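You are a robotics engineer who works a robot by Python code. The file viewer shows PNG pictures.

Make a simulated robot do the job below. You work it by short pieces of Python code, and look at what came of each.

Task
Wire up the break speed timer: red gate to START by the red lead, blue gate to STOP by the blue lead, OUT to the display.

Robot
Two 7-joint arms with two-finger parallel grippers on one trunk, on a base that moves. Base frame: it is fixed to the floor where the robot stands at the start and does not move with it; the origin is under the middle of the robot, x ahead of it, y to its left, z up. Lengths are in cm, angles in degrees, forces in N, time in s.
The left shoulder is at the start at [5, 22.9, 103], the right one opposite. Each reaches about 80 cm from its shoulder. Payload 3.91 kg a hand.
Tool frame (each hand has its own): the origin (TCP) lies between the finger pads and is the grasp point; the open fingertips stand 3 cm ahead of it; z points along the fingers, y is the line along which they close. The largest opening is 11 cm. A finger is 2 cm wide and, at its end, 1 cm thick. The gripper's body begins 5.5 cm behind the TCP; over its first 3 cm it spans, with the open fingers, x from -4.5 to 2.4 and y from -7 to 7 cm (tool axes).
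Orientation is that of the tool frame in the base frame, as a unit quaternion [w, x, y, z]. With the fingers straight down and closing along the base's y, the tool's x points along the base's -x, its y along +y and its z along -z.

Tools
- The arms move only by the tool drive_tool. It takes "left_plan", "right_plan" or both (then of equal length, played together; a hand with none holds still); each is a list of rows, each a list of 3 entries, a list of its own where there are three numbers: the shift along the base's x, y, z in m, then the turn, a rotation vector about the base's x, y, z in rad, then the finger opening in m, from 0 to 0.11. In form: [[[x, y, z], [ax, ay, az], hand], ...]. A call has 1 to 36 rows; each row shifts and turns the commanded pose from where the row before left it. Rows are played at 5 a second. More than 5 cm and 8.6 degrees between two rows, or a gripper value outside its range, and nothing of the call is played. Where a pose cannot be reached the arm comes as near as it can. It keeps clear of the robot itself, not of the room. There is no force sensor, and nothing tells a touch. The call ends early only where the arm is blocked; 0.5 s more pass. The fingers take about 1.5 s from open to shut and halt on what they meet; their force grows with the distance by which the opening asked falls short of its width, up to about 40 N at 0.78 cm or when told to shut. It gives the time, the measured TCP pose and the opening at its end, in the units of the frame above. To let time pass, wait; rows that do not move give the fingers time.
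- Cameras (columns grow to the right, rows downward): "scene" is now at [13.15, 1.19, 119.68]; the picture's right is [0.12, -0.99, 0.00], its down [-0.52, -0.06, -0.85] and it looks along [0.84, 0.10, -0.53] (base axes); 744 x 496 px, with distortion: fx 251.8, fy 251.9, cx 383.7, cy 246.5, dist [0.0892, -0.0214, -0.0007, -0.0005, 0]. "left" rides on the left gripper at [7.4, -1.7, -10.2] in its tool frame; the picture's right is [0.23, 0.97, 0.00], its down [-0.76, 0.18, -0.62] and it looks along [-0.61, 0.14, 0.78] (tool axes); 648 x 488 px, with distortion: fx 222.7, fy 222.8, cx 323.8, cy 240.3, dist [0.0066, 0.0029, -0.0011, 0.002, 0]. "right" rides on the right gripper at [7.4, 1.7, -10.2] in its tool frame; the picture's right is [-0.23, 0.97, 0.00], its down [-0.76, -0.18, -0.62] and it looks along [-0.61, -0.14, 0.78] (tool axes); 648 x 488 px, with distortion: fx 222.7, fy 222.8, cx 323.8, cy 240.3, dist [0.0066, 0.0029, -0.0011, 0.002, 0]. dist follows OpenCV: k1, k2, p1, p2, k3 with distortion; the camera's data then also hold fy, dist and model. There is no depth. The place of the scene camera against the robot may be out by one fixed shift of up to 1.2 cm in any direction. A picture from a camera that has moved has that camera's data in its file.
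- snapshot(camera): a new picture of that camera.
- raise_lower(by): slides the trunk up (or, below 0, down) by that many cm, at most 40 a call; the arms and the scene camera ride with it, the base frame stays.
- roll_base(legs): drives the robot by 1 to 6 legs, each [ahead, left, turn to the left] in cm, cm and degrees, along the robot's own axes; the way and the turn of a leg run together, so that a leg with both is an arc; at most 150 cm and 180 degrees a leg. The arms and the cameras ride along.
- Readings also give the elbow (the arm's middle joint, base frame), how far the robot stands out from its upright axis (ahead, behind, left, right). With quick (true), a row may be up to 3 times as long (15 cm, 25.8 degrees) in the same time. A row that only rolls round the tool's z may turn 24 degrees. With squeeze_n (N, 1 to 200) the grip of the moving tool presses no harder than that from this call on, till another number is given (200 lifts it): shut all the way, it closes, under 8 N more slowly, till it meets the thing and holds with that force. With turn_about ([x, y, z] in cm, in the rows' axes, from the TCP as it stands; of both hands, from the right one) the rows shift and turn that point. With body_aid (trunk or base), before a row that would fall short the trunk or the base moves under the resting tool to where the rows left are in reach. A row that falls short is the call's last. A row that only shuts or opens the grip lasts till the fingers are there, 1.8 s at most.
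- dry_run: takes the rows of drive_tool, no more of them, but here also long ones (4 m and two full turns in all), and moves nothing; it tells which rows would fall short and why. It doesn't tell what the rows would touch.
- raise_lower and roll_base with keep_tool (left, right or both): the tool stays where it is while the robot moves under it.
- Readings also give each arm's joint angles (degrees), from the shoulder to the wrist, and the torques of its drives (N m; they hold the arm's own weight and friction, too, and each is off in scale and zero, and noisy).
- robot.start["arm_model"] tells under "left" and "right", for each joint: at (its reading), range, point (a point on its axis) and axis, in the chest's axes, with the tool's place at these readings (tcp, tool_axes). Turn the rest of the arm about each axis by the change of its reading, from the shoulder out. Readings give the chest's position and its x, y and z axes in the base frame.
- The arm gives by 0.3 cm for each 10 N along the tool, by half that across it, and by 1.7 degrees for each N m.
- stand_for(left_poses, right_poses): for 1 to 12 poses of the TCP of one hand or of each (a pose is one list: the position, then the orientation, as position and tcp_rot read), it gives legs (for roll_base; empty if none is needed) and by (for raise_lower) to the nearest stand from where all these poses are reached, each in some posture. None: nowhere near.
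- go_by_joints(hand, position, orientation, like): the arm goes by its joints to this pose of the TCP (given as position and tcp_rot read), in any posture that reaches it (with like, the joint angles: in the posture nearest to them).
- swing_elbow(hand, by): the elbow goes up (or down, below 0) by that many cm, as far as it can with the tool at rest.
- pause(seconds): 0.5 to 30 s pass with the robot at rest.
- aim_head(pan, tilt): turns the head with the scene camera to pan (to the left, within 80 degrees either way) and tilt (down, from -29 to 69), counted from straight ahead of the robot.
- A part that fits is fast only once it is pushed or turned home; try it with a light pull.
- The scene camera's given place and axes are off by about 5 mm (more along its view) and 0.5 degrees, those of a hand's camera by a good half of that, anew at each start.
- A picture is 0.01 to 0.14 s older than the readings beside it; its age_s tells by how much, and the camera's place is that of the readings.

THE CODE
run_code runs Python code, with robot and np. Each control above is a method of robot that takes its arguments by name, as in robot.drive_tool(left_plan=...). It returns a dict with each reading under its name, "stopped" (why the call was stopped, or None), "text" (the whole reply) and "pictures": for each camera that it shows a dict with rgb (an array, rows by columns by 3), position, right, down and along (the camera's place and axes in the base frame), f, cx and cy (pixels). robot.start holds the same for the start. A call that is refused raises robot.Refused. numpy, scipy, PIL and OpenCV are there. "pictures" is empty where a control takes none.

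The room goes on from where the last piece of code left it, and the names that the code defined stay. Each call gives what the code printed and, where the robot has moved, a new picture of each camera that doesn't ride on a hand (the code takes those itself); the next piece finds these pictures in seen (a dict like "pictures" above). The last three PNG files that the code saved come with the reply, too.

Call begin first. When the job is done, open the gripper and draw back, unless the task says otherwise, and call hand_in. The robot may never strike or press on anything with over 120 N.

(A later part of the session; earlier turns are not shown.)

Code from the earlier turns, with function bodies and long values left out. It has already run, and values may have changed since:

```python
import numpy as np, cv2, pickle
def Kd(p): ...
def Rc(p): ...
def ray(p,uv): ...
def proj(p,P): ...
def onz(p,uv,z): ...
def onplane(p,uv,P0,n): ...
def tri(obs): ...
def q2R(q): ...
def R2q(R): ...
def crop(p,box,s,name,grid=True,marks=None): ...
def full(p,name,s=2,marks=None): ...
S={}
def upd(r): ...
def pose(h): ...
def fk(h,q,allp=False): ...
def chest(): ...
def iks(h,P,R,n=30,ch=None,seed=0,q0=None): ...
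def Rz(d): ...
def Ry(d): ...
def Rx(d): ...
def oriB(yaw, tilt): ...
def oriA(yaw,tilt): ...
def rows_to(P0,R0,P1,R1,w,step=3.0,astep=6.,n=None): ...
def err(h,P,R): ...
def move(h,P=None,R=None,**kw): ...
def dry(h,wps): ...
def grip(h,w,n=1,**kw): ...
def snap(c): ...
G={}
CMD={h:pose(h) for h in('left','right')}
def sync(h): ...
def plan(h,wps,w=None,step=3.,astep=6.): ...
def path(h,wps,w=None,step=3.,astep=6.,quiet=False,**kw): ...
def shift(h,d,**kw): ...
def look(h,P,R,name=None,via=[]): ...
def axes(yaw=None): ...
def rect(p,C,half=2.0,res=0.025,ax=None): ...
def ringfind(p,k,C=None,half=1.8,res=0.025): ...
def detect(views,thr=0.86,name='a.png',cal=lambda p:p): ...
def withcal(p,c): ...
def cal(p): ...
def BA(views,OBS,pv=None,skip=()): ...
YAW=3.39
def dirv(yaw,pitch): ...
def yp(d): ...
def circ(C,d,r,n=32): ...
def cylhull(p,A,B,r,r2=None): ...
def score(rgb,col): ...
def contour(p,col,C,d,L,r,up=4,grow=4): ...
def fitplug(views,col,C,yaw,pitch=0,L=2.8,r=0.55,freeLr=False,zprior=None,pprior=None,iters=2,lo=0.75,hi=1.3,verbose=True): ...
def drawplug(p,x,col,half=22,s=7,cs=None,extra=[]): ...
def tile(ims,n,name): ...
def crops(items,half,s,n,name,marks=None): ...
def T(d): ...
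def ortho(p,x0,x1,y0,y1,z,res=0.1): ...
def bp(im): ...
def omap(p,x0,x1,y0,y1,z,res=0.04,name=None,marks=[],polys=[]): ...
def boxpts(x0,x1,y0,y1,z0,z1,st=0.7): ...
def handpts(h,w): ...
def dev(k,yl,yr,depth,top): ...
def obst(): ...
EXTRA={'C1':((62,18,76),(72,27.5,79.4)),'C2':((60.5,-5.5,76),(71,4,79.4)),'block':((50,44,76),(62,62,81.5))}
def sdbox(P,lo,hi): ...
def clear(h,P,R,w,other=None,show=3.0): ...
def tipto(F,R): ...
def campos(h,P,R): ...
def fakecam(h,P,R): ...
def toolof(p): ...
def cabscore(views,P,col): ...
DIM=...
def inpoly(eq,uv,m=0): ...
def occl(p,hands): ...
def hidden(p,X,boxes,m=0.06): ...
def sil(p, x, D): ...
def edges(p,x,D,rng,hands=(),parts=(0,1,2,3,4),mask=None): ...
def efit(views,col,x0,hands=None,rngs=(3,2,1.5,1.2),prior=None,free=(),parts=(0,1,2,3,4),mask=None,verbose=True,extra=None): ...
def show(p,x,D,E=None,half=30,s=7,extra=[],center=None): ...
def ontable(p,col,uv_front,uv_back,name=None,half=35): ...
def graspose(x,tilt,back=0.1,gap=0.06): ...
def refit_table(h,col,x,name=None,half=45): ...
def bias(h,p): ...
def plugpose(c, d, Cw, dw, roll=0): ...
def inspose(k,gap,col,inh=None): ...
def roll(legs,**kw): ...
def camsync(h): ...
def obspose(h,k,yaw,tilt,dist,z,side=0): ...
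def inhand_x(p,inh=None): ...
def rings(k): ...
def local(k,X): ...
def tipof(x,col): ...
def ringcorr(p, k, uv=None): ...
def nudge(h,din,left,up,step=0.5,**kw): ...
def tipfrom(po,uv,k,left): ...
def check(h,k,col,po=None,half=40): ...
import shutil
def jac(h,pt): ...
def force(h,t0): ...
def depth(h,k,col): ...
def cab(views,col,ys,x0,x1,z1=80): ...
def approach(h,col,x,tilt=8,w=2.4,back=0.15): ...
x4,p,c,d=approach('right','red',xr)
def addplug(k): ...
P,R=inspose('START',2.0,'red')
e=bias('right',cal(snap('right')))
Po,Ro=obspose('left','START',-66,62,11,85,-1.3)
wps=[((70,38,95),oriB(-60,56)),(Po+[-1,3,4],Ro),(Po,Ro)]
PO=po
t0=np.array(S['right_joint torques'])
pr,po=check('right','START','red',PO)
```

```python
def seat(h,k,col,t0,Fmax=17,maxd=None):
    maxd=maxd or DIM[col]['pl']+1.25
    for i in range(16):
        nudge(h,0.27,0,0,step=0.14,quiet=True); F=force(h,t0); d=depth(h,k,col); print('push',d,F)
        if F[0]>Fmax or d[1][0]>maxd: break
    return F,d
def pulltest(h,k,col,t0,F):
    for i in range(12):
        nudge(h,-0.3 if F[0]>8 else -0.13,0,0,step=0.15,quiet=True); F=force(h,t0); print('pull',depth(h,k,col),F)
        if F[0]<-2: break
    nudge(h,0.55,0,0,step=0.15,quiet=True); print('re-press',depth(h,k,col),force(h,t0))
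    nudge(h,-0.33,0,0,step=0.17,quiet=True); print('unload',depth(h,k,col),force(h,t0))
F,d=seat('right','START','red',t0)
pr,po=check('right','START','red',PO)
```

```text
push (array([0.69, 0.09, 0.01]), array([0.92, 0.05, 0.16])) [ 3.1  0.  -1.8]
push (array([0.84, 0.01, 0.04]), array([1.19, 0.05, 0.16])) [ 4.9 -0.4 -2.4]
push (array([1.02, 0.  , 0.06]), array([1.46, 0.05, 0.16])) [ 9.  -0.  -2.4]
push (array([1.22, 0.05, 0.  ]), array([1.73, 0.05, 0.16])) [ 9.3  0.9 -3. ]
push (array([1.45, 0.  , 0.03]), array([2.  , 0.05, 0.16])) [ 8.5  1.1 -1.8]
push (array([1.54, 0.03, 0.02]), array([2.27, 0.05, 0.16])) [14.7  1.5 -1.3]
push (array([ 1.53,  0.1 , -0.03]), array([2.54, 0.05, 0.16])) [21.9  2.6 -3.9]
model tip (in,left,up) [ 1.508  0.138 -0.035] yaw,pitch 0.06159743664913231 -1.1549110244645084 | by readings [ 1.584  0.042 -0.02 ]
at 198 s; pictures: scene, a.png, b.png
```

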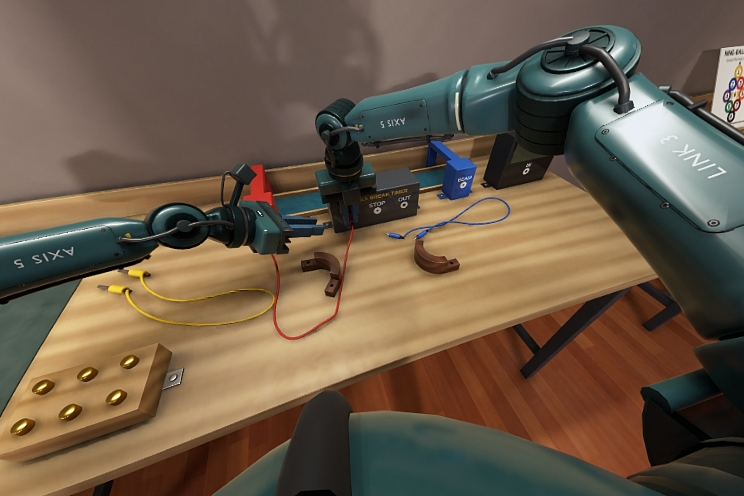

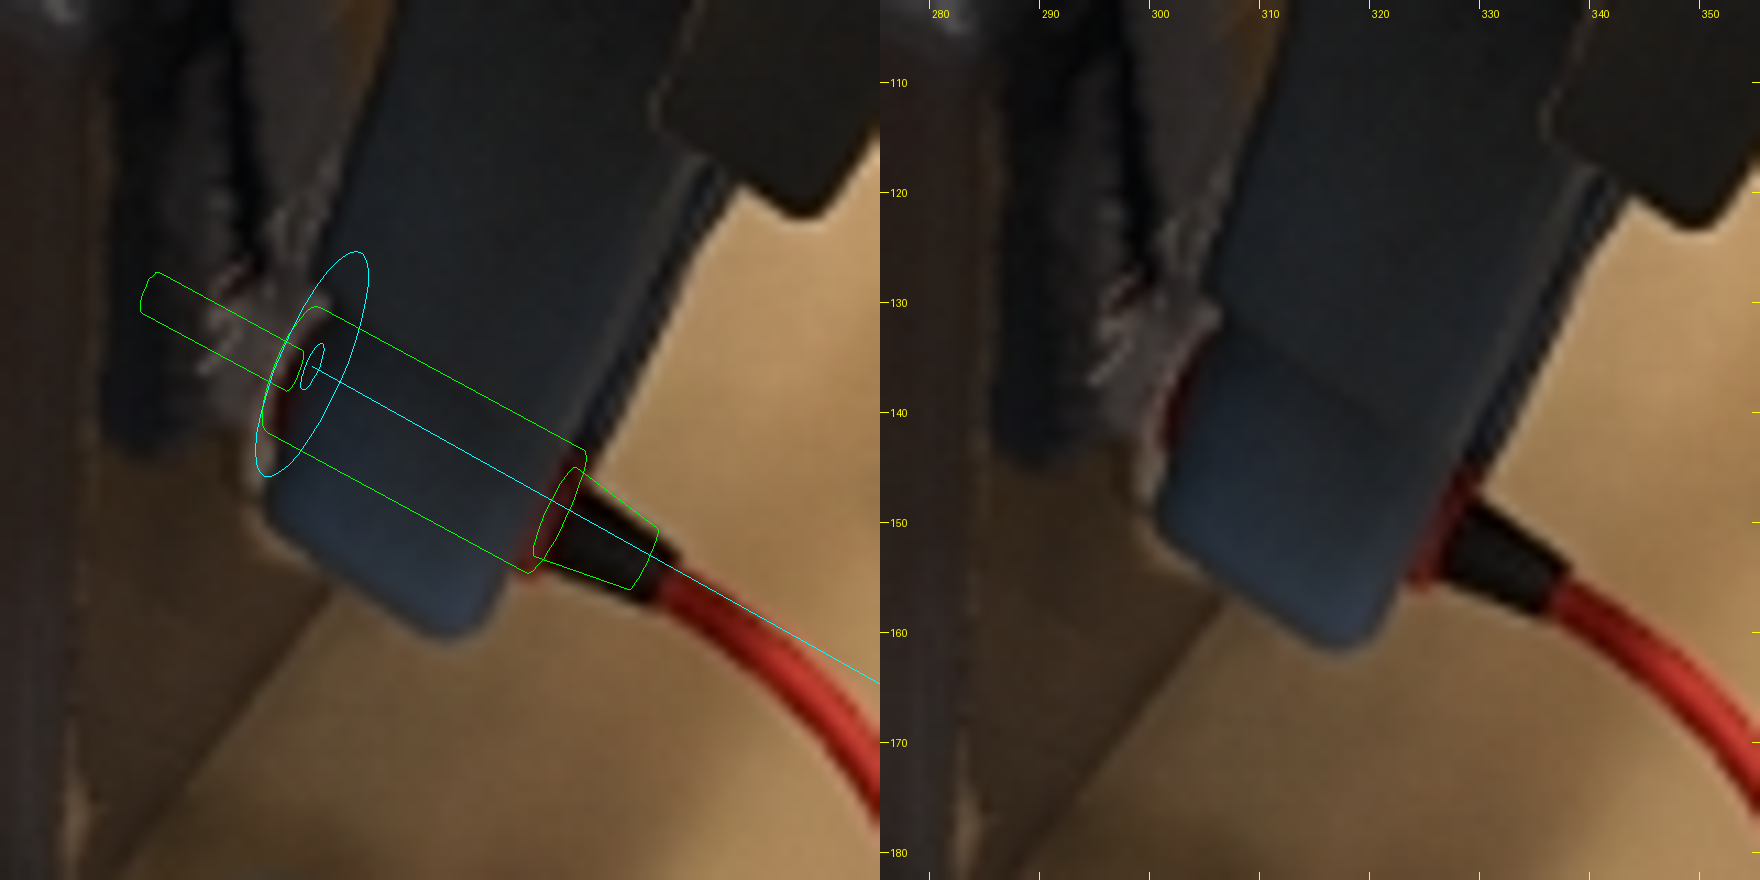

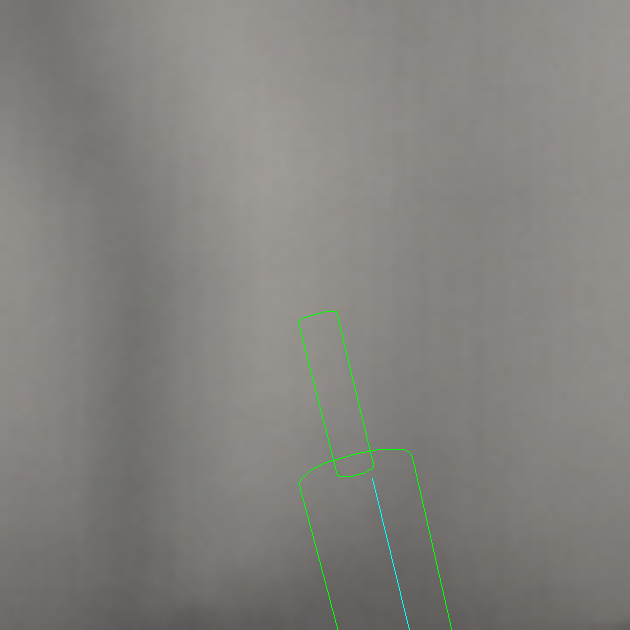

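```python
pulltest('right','START','red',t0,F)
def release(h,k,col,w=2.6):
    o='left' if h=='right' else 'right'
    grip(h,w); nudge(h,-0.4,0,2.5,step=0.8,quiet=True); nudge(h,-3,0,7,step=2)
    p=cal(snap(o)); xs=np.array([*(G[k]-axes()[0]*DIM[col]['L']/2),YAW,0])
    A=show(p,xs,DIM[col],None,40,11,rings(k),center=G[k]-axes()[0]*1.3)
    uv=proj(p,G[k]-axes()[0]*1.3); u,v=int(round(uv[0])),int(round(uv[1]))
    tile([A,np.array(crop(p,(u-40,v-40,u+40,v+40),11,None))],2,'a.png'); full(p,'b.png'); addplug(k)
release('right','START','red')
```

```text
pull (array([ 1.47,  0.05, -0.05]), array([2.24, 0.05, 0.16])) [14.9  2.4 -3.9]
pull (array([ 1.49,  0.02, -0.05]), array([1.94, 0.05, 0.16])) [ 8.   0.8 -1.1]
pull (array([ 1.54,  0.04, -0.03]), array([1.81, 0.05, 0.16])) [ 5.9  0.8 -1. ]
pull (array([ 1.49,  0.01, -0.05]), array([1.68, 0.05, 0.16])) [ 1.4 -0.   0.2]
pull (array([ 1.47,  0.07, -0.06]), array([1.55, 0.05, 0.16])) [-1.7  0.1  0.1]
pull (array([ 1.49,  0.04, -0.05]), array([1.42, 0.05, 0.16])) [-3.7 -1.1  0.1]
re-press (array([1.56, 0.04, 0.01]), array([1.97, 0.05, 0.16])) [ 9.4  0.7 -1.7]
unload (array([1.51, 0.04, 0.03]), array([1.64, 0.05, 0.16])) [ 3.5  0.1 -3.6]
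right width 2.55
right at [74.91, 14.67, 92.51] err [-0.275  0.008 -0.268] [-0.1 -0.1  0. ] w 2.55 q [115.3, 14.9, -114.5, 75.6, -68.2, 75.4, 50.7]
at 206 s; pictures: scene, a.png, b.png
```

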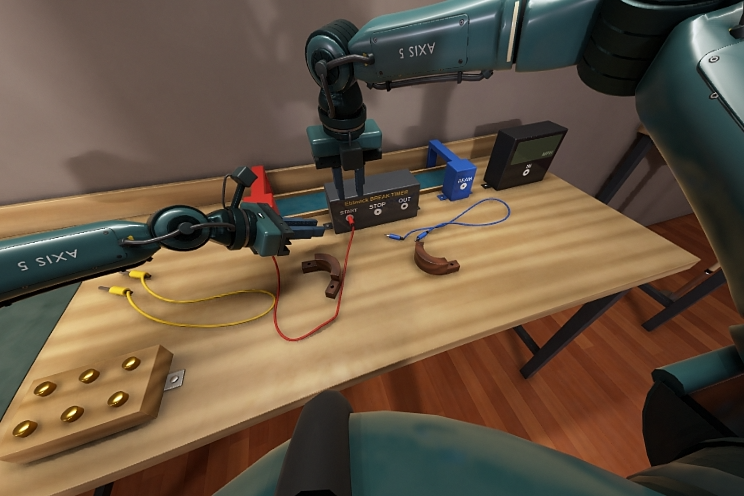

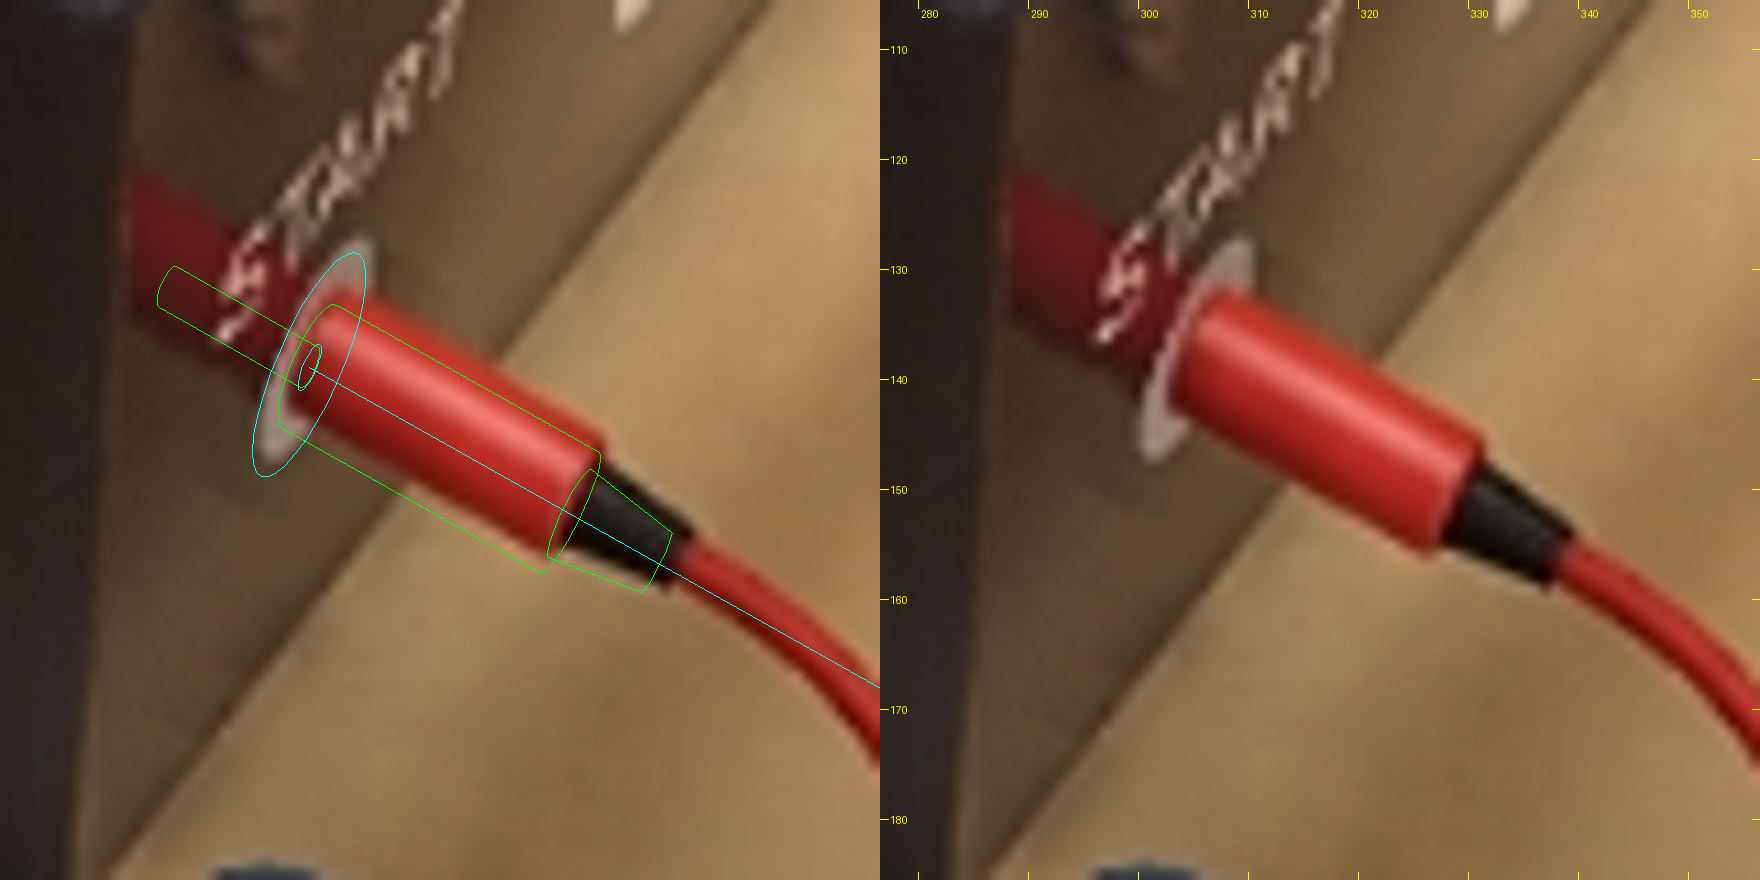

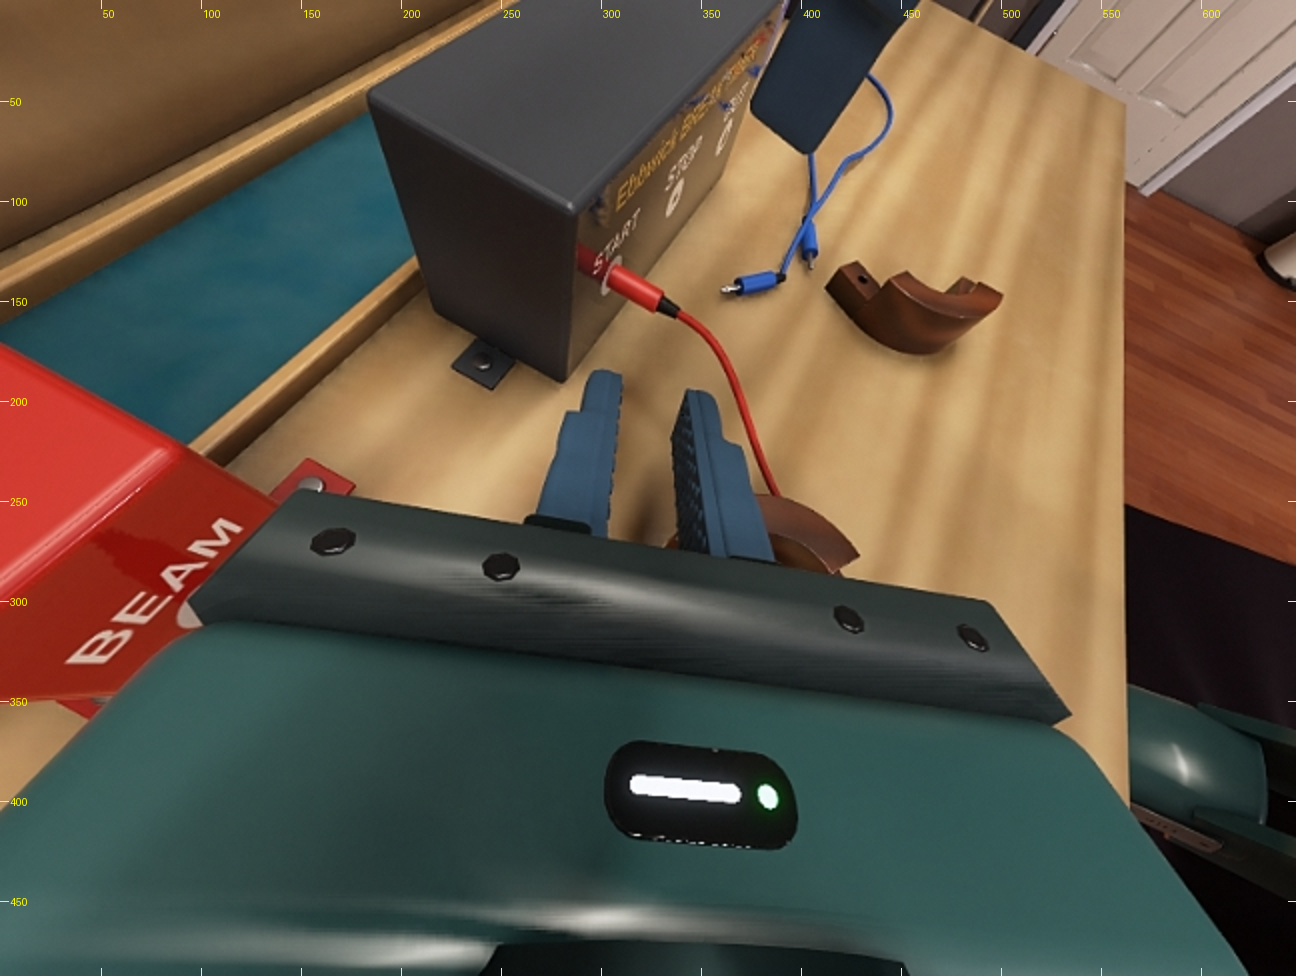

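```python
path('left',[((72,28,92),None),((68,38,97),oriB(-55,52))])
path('right',[((72,2,90),oriB(50,18))])
upd(robot.pause(seconds=0.5))
p=cal(snap('right')); full(p,'a.png'); H5=p
omap(p,62,86,-14,18,76.6,0.03,'b.png');
```

```text
left at [68.12, 38.05, 96.79] err [ 0.12  0.05 -0.21] [-0.2 -0.   0.2] w 1.99 q [111.3, 67.2, -104.5, 117.1, -73.0, 39.2, -9.1]
right at [71.71, 1.93, 89.77] err [-0.29 -0.07 -0.23] [ 0.1 -0.3  0.2] w 2.55 q [112.8, 46.4, -112.2, 97.7, -74.4, 64.7, -3.4]
at 210 s; pictures: scene, a.png, b.png
```

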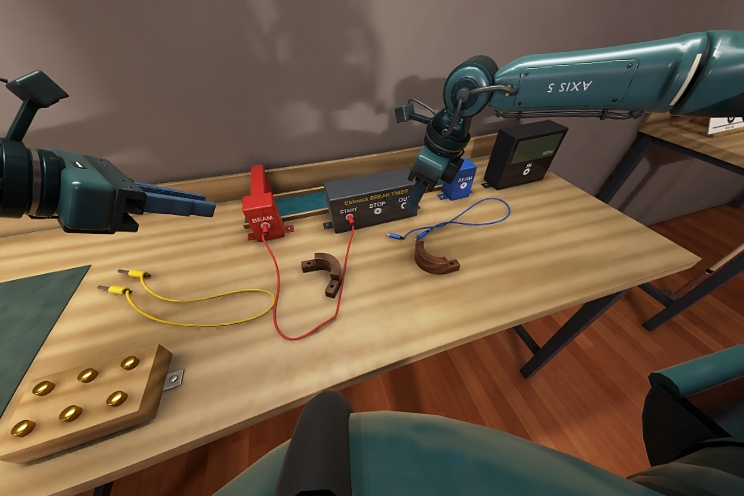

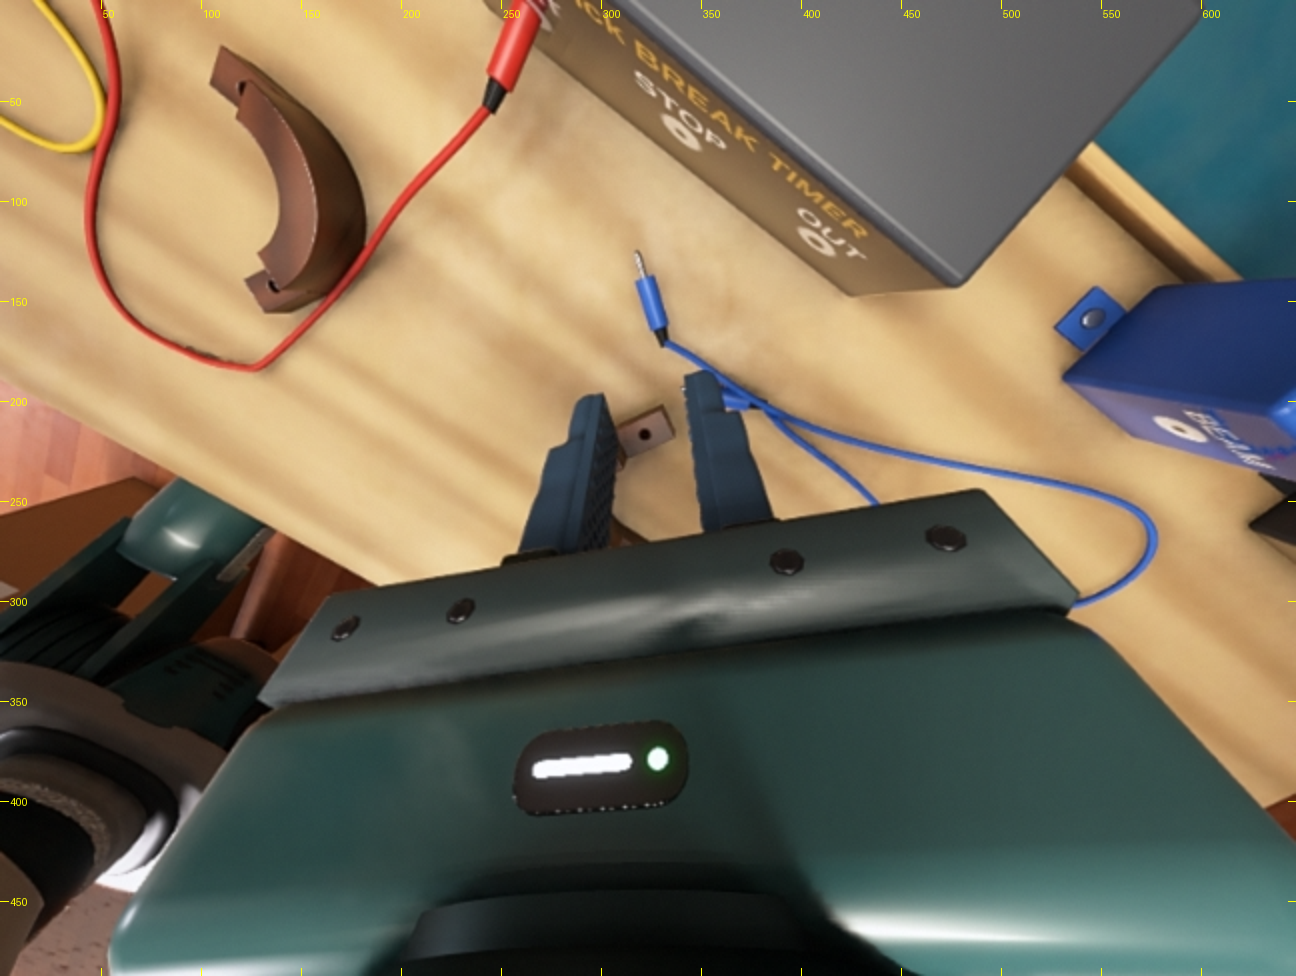

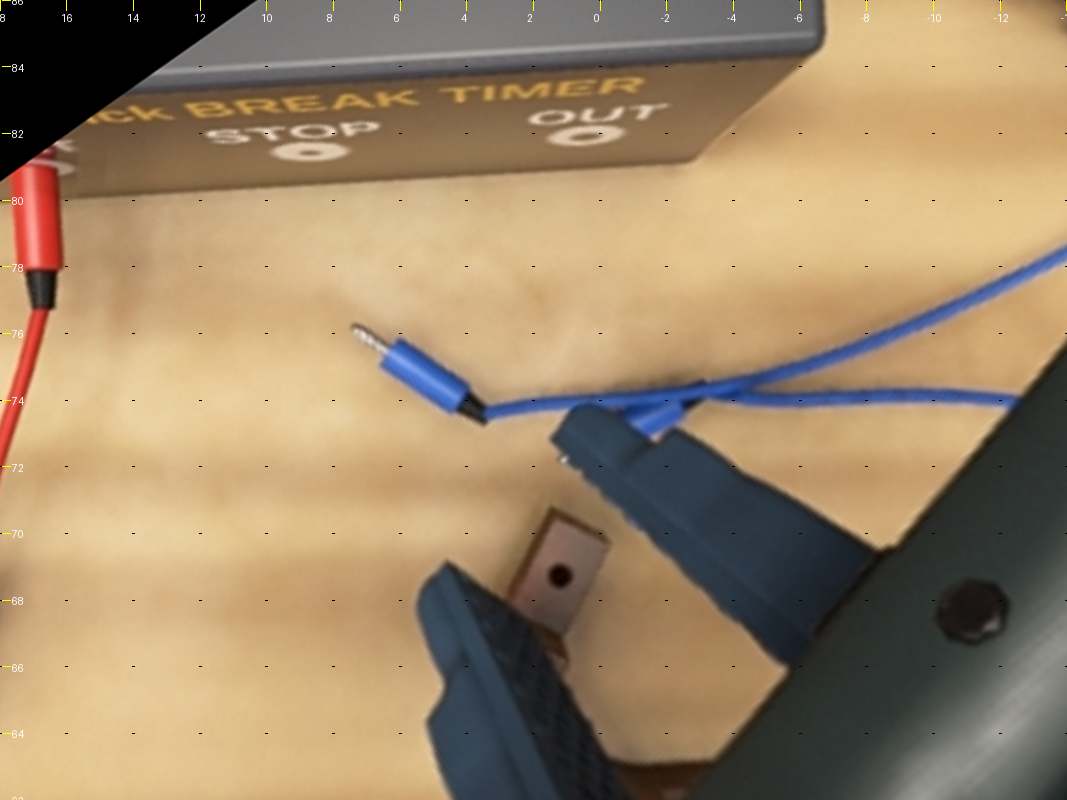

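```python
xb=ontable(H5,'blue',(322,139),(329,164),'a.png')
for t in(8,10,12):
    Pg,Rg=graspose(xb,t,back=0.2,gap=0.0); print(t,clear('right',Pg,Rg,2.4))
```

```text
blue n [48] x [74.719  5.238 76.6   55.879 -0.001] sd [0.009 0.011 0.003 0.455 0.1  ] med 0.08
8 [(0.0, 'tips', 'table'), (0.52, 'body', 'timer'), (1.78, 'fing', 'table'), (2.02, 'fing', 'C2'), (2.28, 'tips', 'C2'), (2.75, 'cam', 'timer')]
10 [(0.0, 'tips', 'table'), (0.71, 'body', 'timer'), (1.77, 'fing', 'table'), (1.89, 'fing', 'C2'), (2.22, 'tips', 'C2'), (2.93, 'cam', 'timer')]
12 [(0.0, 'tips', 'table'), (0.9, 'body', 'timer'), (1.76, 'fing', 'table'), (1.76, 'fing', 'C2'), (2.17, 'tips', 'C2')]
at 210 s; pictures: a.png
```

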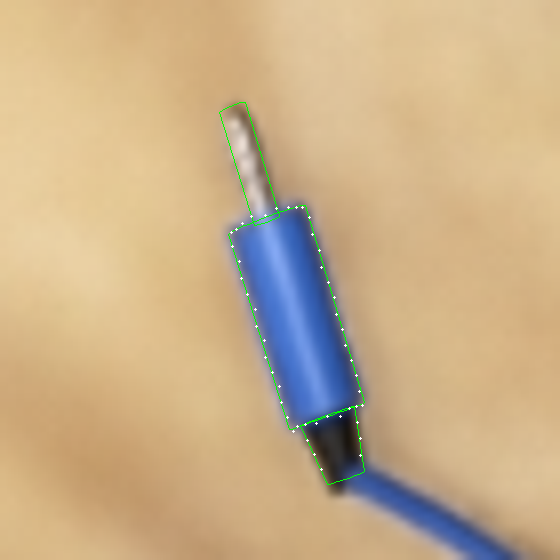

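```python
camsync('right')
x4,p,c,d=approach('right','blue',xb,tilt=10,back=0.2)
```

```text
clear [(0.0, 'tips', 'table'), (0.71, 'body', 'timer'), (1.77, 'fing', 'table'), (1.89, 'fing', 'C2'), (2.22, 'tips', 'C2'), (2.93, 'cam', 'timer')]
right at [74.43, 4.6, 81.4] err [ 0.116 -0.041  0.012] [-0.   0.1 -0.1] w 2.44 q [103.2, 33.6, -116.0, 84.5, -74.8, 63.1, -10.3]
blue n [43] x [74.762  5.195 76.6   55.704  0.002] sd [0.008 0.009 0.003 0.377 0.1  ] med 0.12
right cam-implied minus commanded [ 0.107 -0.003  0.021] [ 0.03  0.17 -0.  ]
blue n [43] x [74.809  5.226 76.6   55.849  0.003] sd [0.007 0.009 0.003 0.361 0.1  ] med 0.15
right cam-implied minus commanded [ 0.178 -0.025 -0.034] [-0.01  0.11  0.08]
right at [74.39, 4.78, 79.13] err [ 0.164  0.126 -0.06 ] [-0.   0.1 -0. ] w 2.44 q [100.9, 33.2, -116.6, 84.1, -76.3, 61.0, -10.0]
blue n [43] x [74.772  5.267 76.6   55.931  0.002] sd [0.007 0.009 0.003 0.339 0.1  ] med 0.15
right cam-implied minus commanded [ 0.115  0.061 -0.037] [0.   0.06 0.01]
plug in tool [0.246 0.049 2.635] [ 0.985 -0.001  0.173]
at 213 s; pictures: scene, b.png
```

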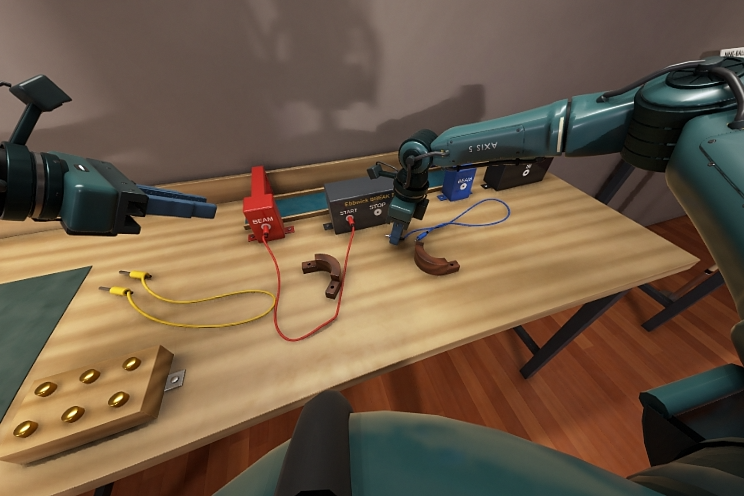

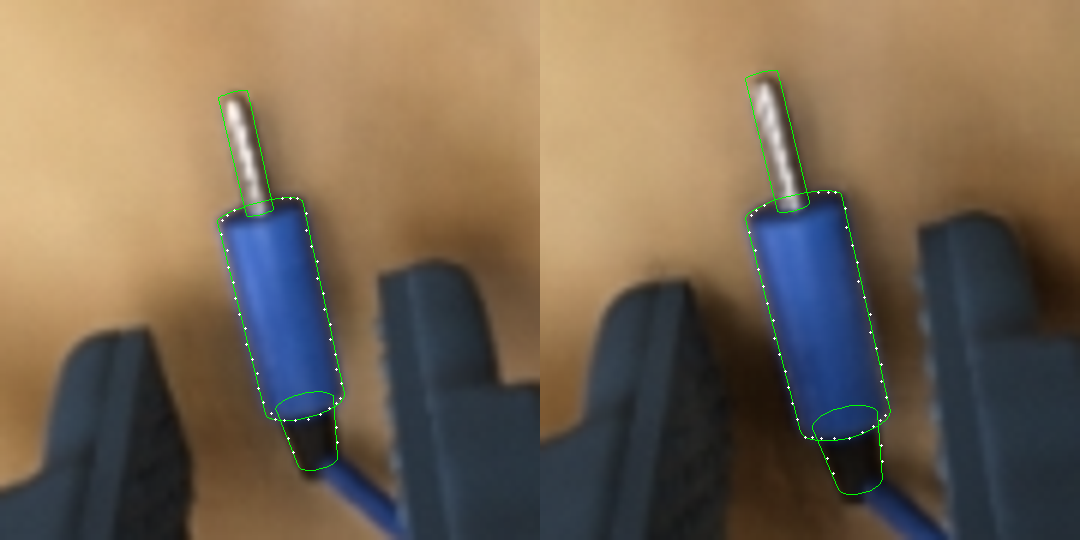

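```python
grip('right',0,squeeze_n=25)
INH={'c':np.array([c[0],0,2.62]),'d':np.array([d[0],0,d[2]])}
shift('right',(-0.3,0,4),step=1)
P,R=inspose('STOP',2.0,'blue'); print(clear('right',P,R,1),clear('right',*inspose('STOP',-1.4,'blue'),2.6))
e=bias('right',cal(snap('right'))); e=0.6*e+0.4*(pose('right')[0]-CMD['right'][0])
path('right',[(P-e,R)],step=1,astep=4)
Po,Ro=obspose('left','STOP',-66,62,11,85.7,-1.3)
print(clear('left',Po,Ro,2,other=(*CMD['right'],1),show=5))
wps=[(Po+[-2,6,6],Ro),(Po,Ro)]
dry('left',wps); path('left',wps,step=2)
upd(robot.pause(seconds=0.5))
pr,po=check('right','STOP','blue'); PO=po
```

```text
right width 0.95
right at [74.05, 4.74, 83.22] err [0.124 0.086 0.03 ] [-0.   0.1 -0. ] w 0.95 q [104.7, 34.4, -114.7, 85.8, -74.5, 65.2, -9.7]
[] [(0.47, 'tips', 'timer'), (0.78, 'fing', 'timer'), (2.44, 'fing', 'plugSTART'), (2.89, 'body', 'timer')]
right cam-implied minus commanded [ 0.128 -0.014 -0.06 ] [-0.01  0.01  0.04]
right at [75.2, 7.7, 83.29] err [0.116 0.126 0.169] [ 0.3 -0.1 -0. ] w 0.95 q [109.1, 25.2, -121.1, 84.6, -77.5, 63.4, 50.5]
[(1.41, 'tips', 'plugSTART'), (2.25, 'fing', 'plugSTART'), (2.65, 'hand', 'otherhand'), (3.02, 'fing', 'timer'), (3.12, 'tips', 'timer')]
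every row is in reach
left at [74.11, 17.22, 85.7] err [ 0.194 -0.159  0.   ] [0.3 0.2 0.1] w 1.99 q [93.2, 29.7, -109.2, 94.5, -80.5, 10.6, -8.7]
ring [305.538 142.83 ] score 0.95 pred [306.14  142.404]
model tip (in,left,up) [-1.969  0.075  0.132] yaw,pitch 0.20134715684135962 0.025439276440398225 | by readings [-1.998  0.107  0.231]
at 223 s; pictures: scene, a.png, b.png
```

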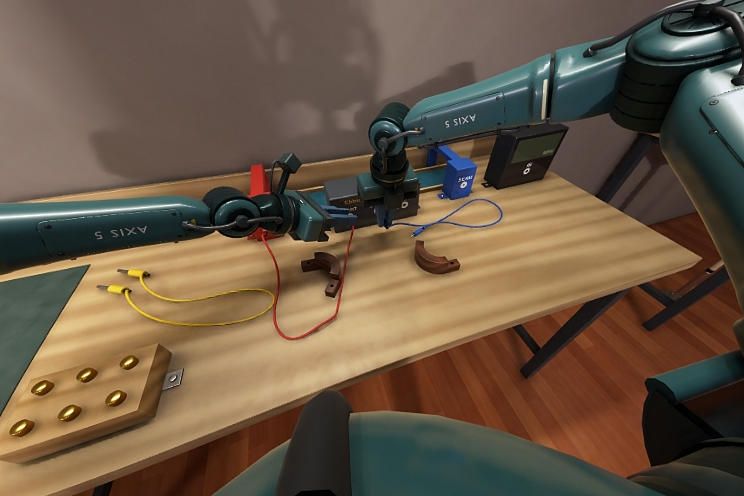

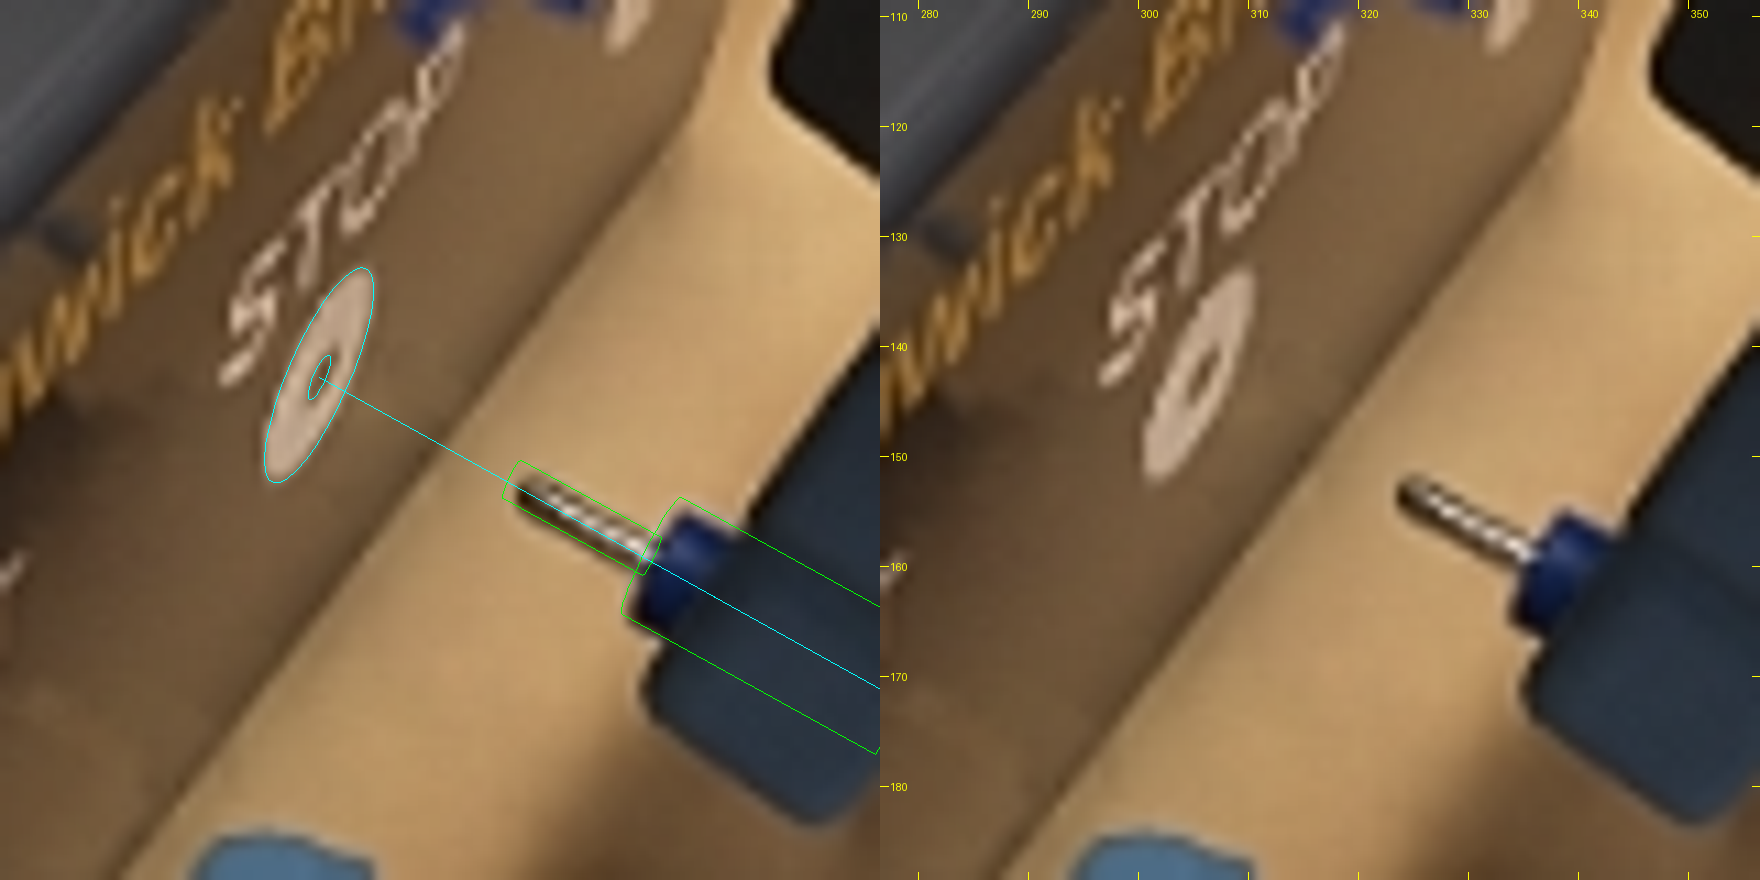

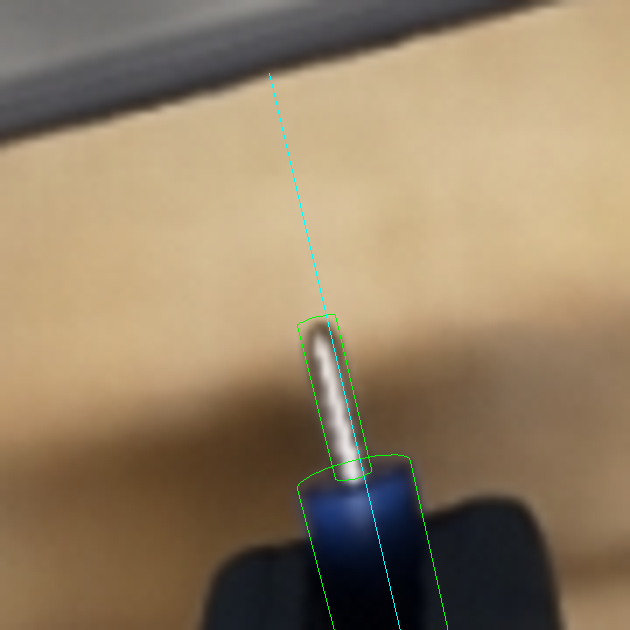

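```python
def start_in(h,k,col,left,up,adv=1.6):
    global t0
    nudge(h,adv,left,up,step=0.4)
    print(depth(h,k,col))
    check(h,k,col,PO); shutil.copy('a.png','c.png')
    t0=np.array(S[h+'_joint torques'])
    for i in range(2):
        nudge(h,0.45,0,0,step=0.15,quiet=True); F=force(h,t0); print(depth(h,k,col),F)
        if F[0]>8: break
    check(h,k,col,PO)
start_in('right','STOP','blue',-0.05,-0.07)
```

```text
right at [76.84, 7.63, 83.2] err [0.156 0.011 0.149] [ 0.3 -0.1  0.1] w 0.95 q [107.9, 23.6, -120.2, 79.8, -76.3, 64.3, 47.3]
(array([-0.39,  0.  ,  0.06]), array([-0.53, -0.07, -0.05]))
model tip (in,left,up) [-0.399  0.032  0.036] yaw,pitch 0.03453952657868342 -0.033314028948167235 | by readings [-0.365 -0.05   0.111]
(array([0.17, 0.09, 0.08]), array([-0.08, -0.07, -0.05])) [-0.7  0.2  0.5]
(array([0.5 , 0.07, 0.1 ]), array([ 0.37, -0.07, -0.05])) [1.7 0.6 0.5]
model tip (in,left,up) [0.533 0.07  0.055] yaw,pitch 0.20089621847679817 -0.10992055436317466 | by readings [0.454 0.074 0.188]
at 226 s; pictures: scene, c.png, a.png, b.png
```

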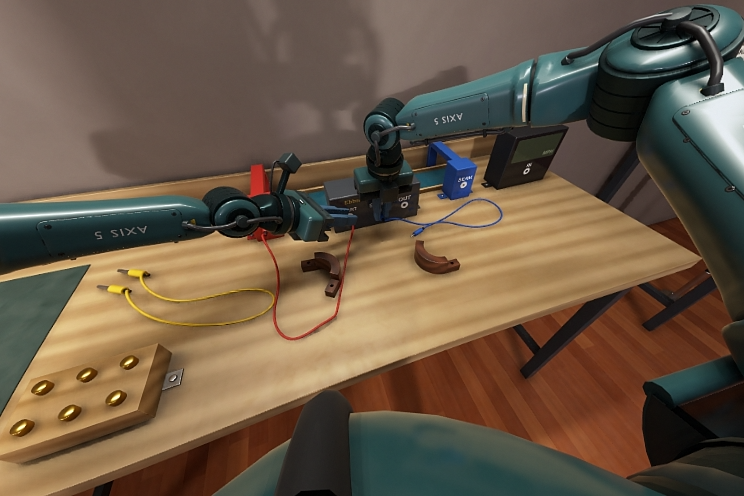

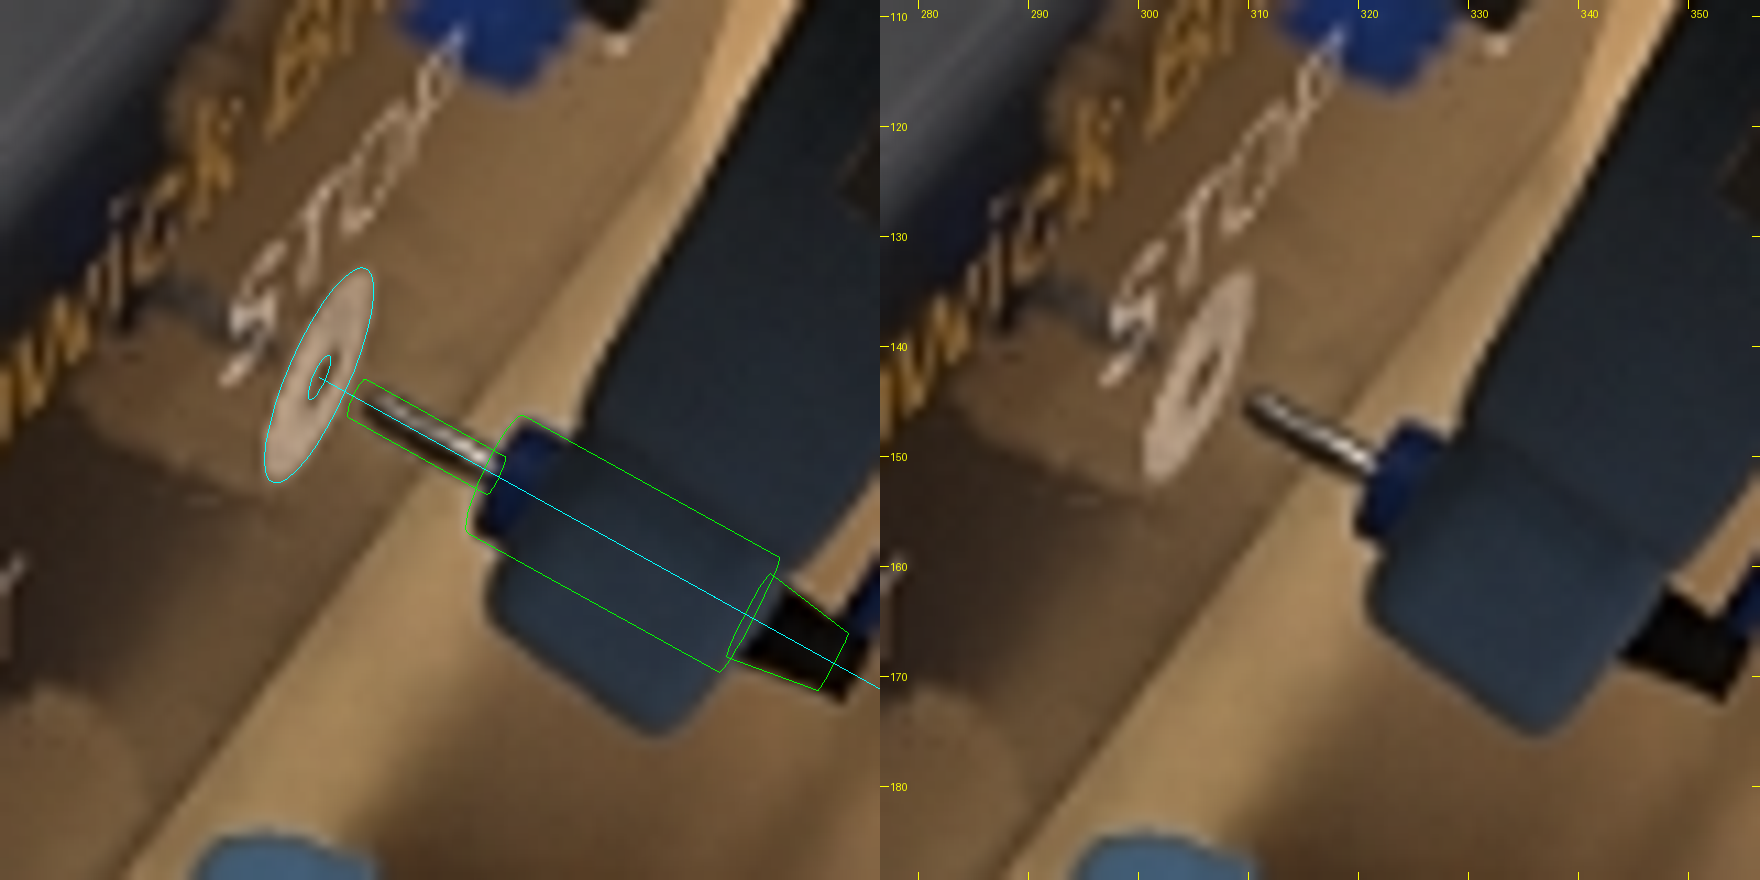

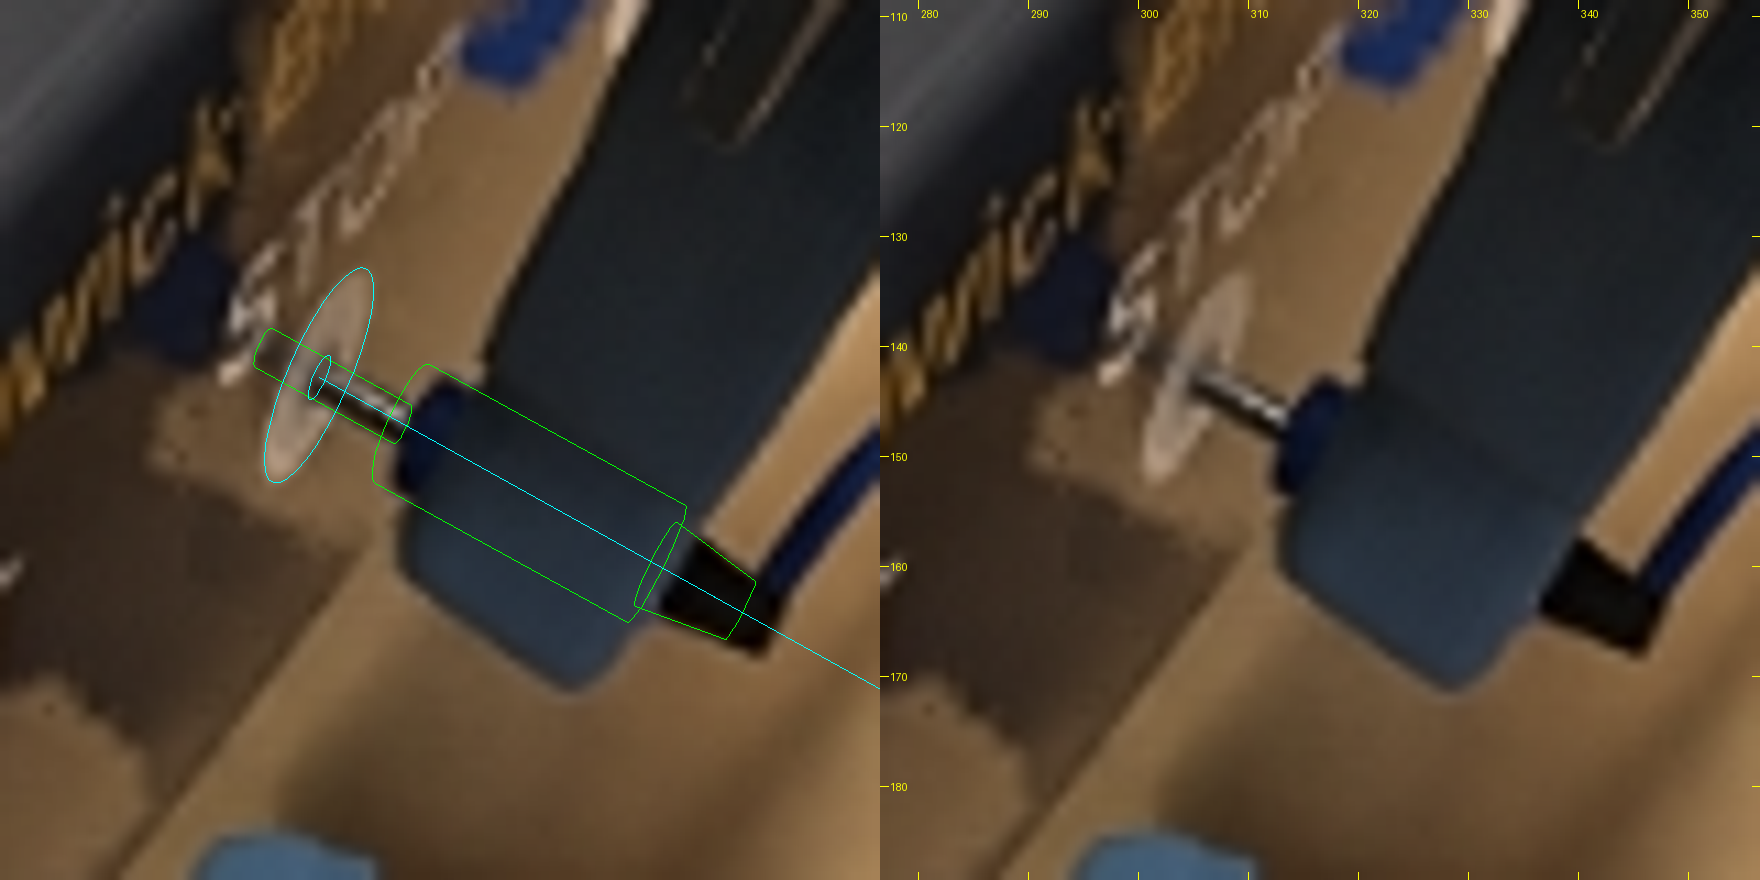

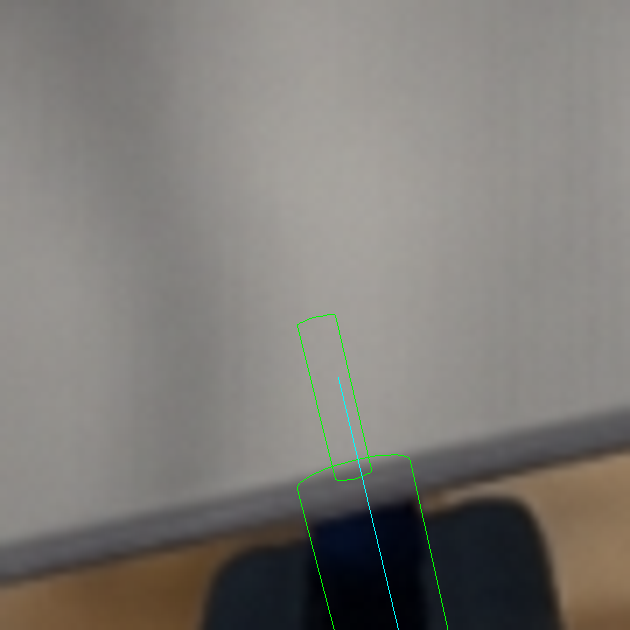

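```python
def finish(h,k,col,Fmax=15,w=2.6):
    F,d=seat(h,k,col,t0,Fmax)
    check(h,k,col,PO); shutil.copy('a.png','c.png')
    if d[0][0]>DIM[col]['pl']-0.08 and F[0]>Fmax:
        pulltest(h,k,col,t0,F); release(h,k,col,w)
    else: print('NOT seated by the readings; holding')
finish('right','STOP','blue')
```

```text
push (array([ 0.67, -0.04,  0.12]), array([ 0.64, -0.07, -0.05])) [2.1 0.2 1.2]
push (array([0.85, 0.09, 0.14]), array([ 0.91, -0.07, -0.05])) [4.1 0.5 1.2]
push (array([0.96, 0.02, 0.04]), array([ 1.18, -0.07, -0.05])) [7.  0.1 0.6]
push (array([ 1.07, -0.05,  0.11]), array([ 1.45, -0.07, -0.05])) [10.4  1.3 -1.5]
push (array([1.45, 0.02, 0.04]), array([ 1.72, -0.07, -0.05])) [ 8.2  1.6 -1.4]
push (array([ 1.46, -0.  ,  0.09]), array([ 1.99, -0.07, -0.05])) [14.1  1.4 -2. ]
push (array([1.53, 0.15, 0.03]), array([ 2.26, -0.07, -0.05])) [17.6  2.  -1.3]
model tip (in,left,up) [1.532 0.161 0.039] yaw,pitch 0.15430116374730263 -1.3719408114658889 | by readings [1.528 0.124 0.01 ]
pull (array([ 1.55,  0.08, -0.01]), array([ 1.96, -0.07, -0.05])) [11.5  2.  -0.1]
pull (array([1.51, 0.06, 0.05]), array([ 1.66, -0.07, -0.05])) [6.8 1.4 0.1]
pull (array([1.44, 0.12, 0.05]), array([ 1.53, -0.07, -0.05])) [2.7 1.7 0.2]
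pull (array([ 1.44, -0.02,  0.1 ]), array([ 1.4 , -0.07, -0.05])) [0.3 0.7 0.5]
pull (array([1.47, 0.02, 0.15]), array([ 1.27, -0.07, -0.05])) [-2.6  0.5  1.4]
re-press (array([1.55, 0.06, 0.01]), array([ 1.82, -0.07, -0.05])) [8.5 0.9 0.2]
unload (array([1.46, 0.04, 0.09]), array([ 1.49, -0.07, -0.05])) [2.4 0.3 0.1]
right width 2.59
right at [75.39, 7.68, 92.71] err [0.084 0.143 0.159] [-0.1 -0.1  0.1] w 2.59 q [116.8, 25.6, -116.0, 82.2, -71.6, 73.9, 46.9]
at 237 s; pictures: scene, c.png, a.png, b.png
```

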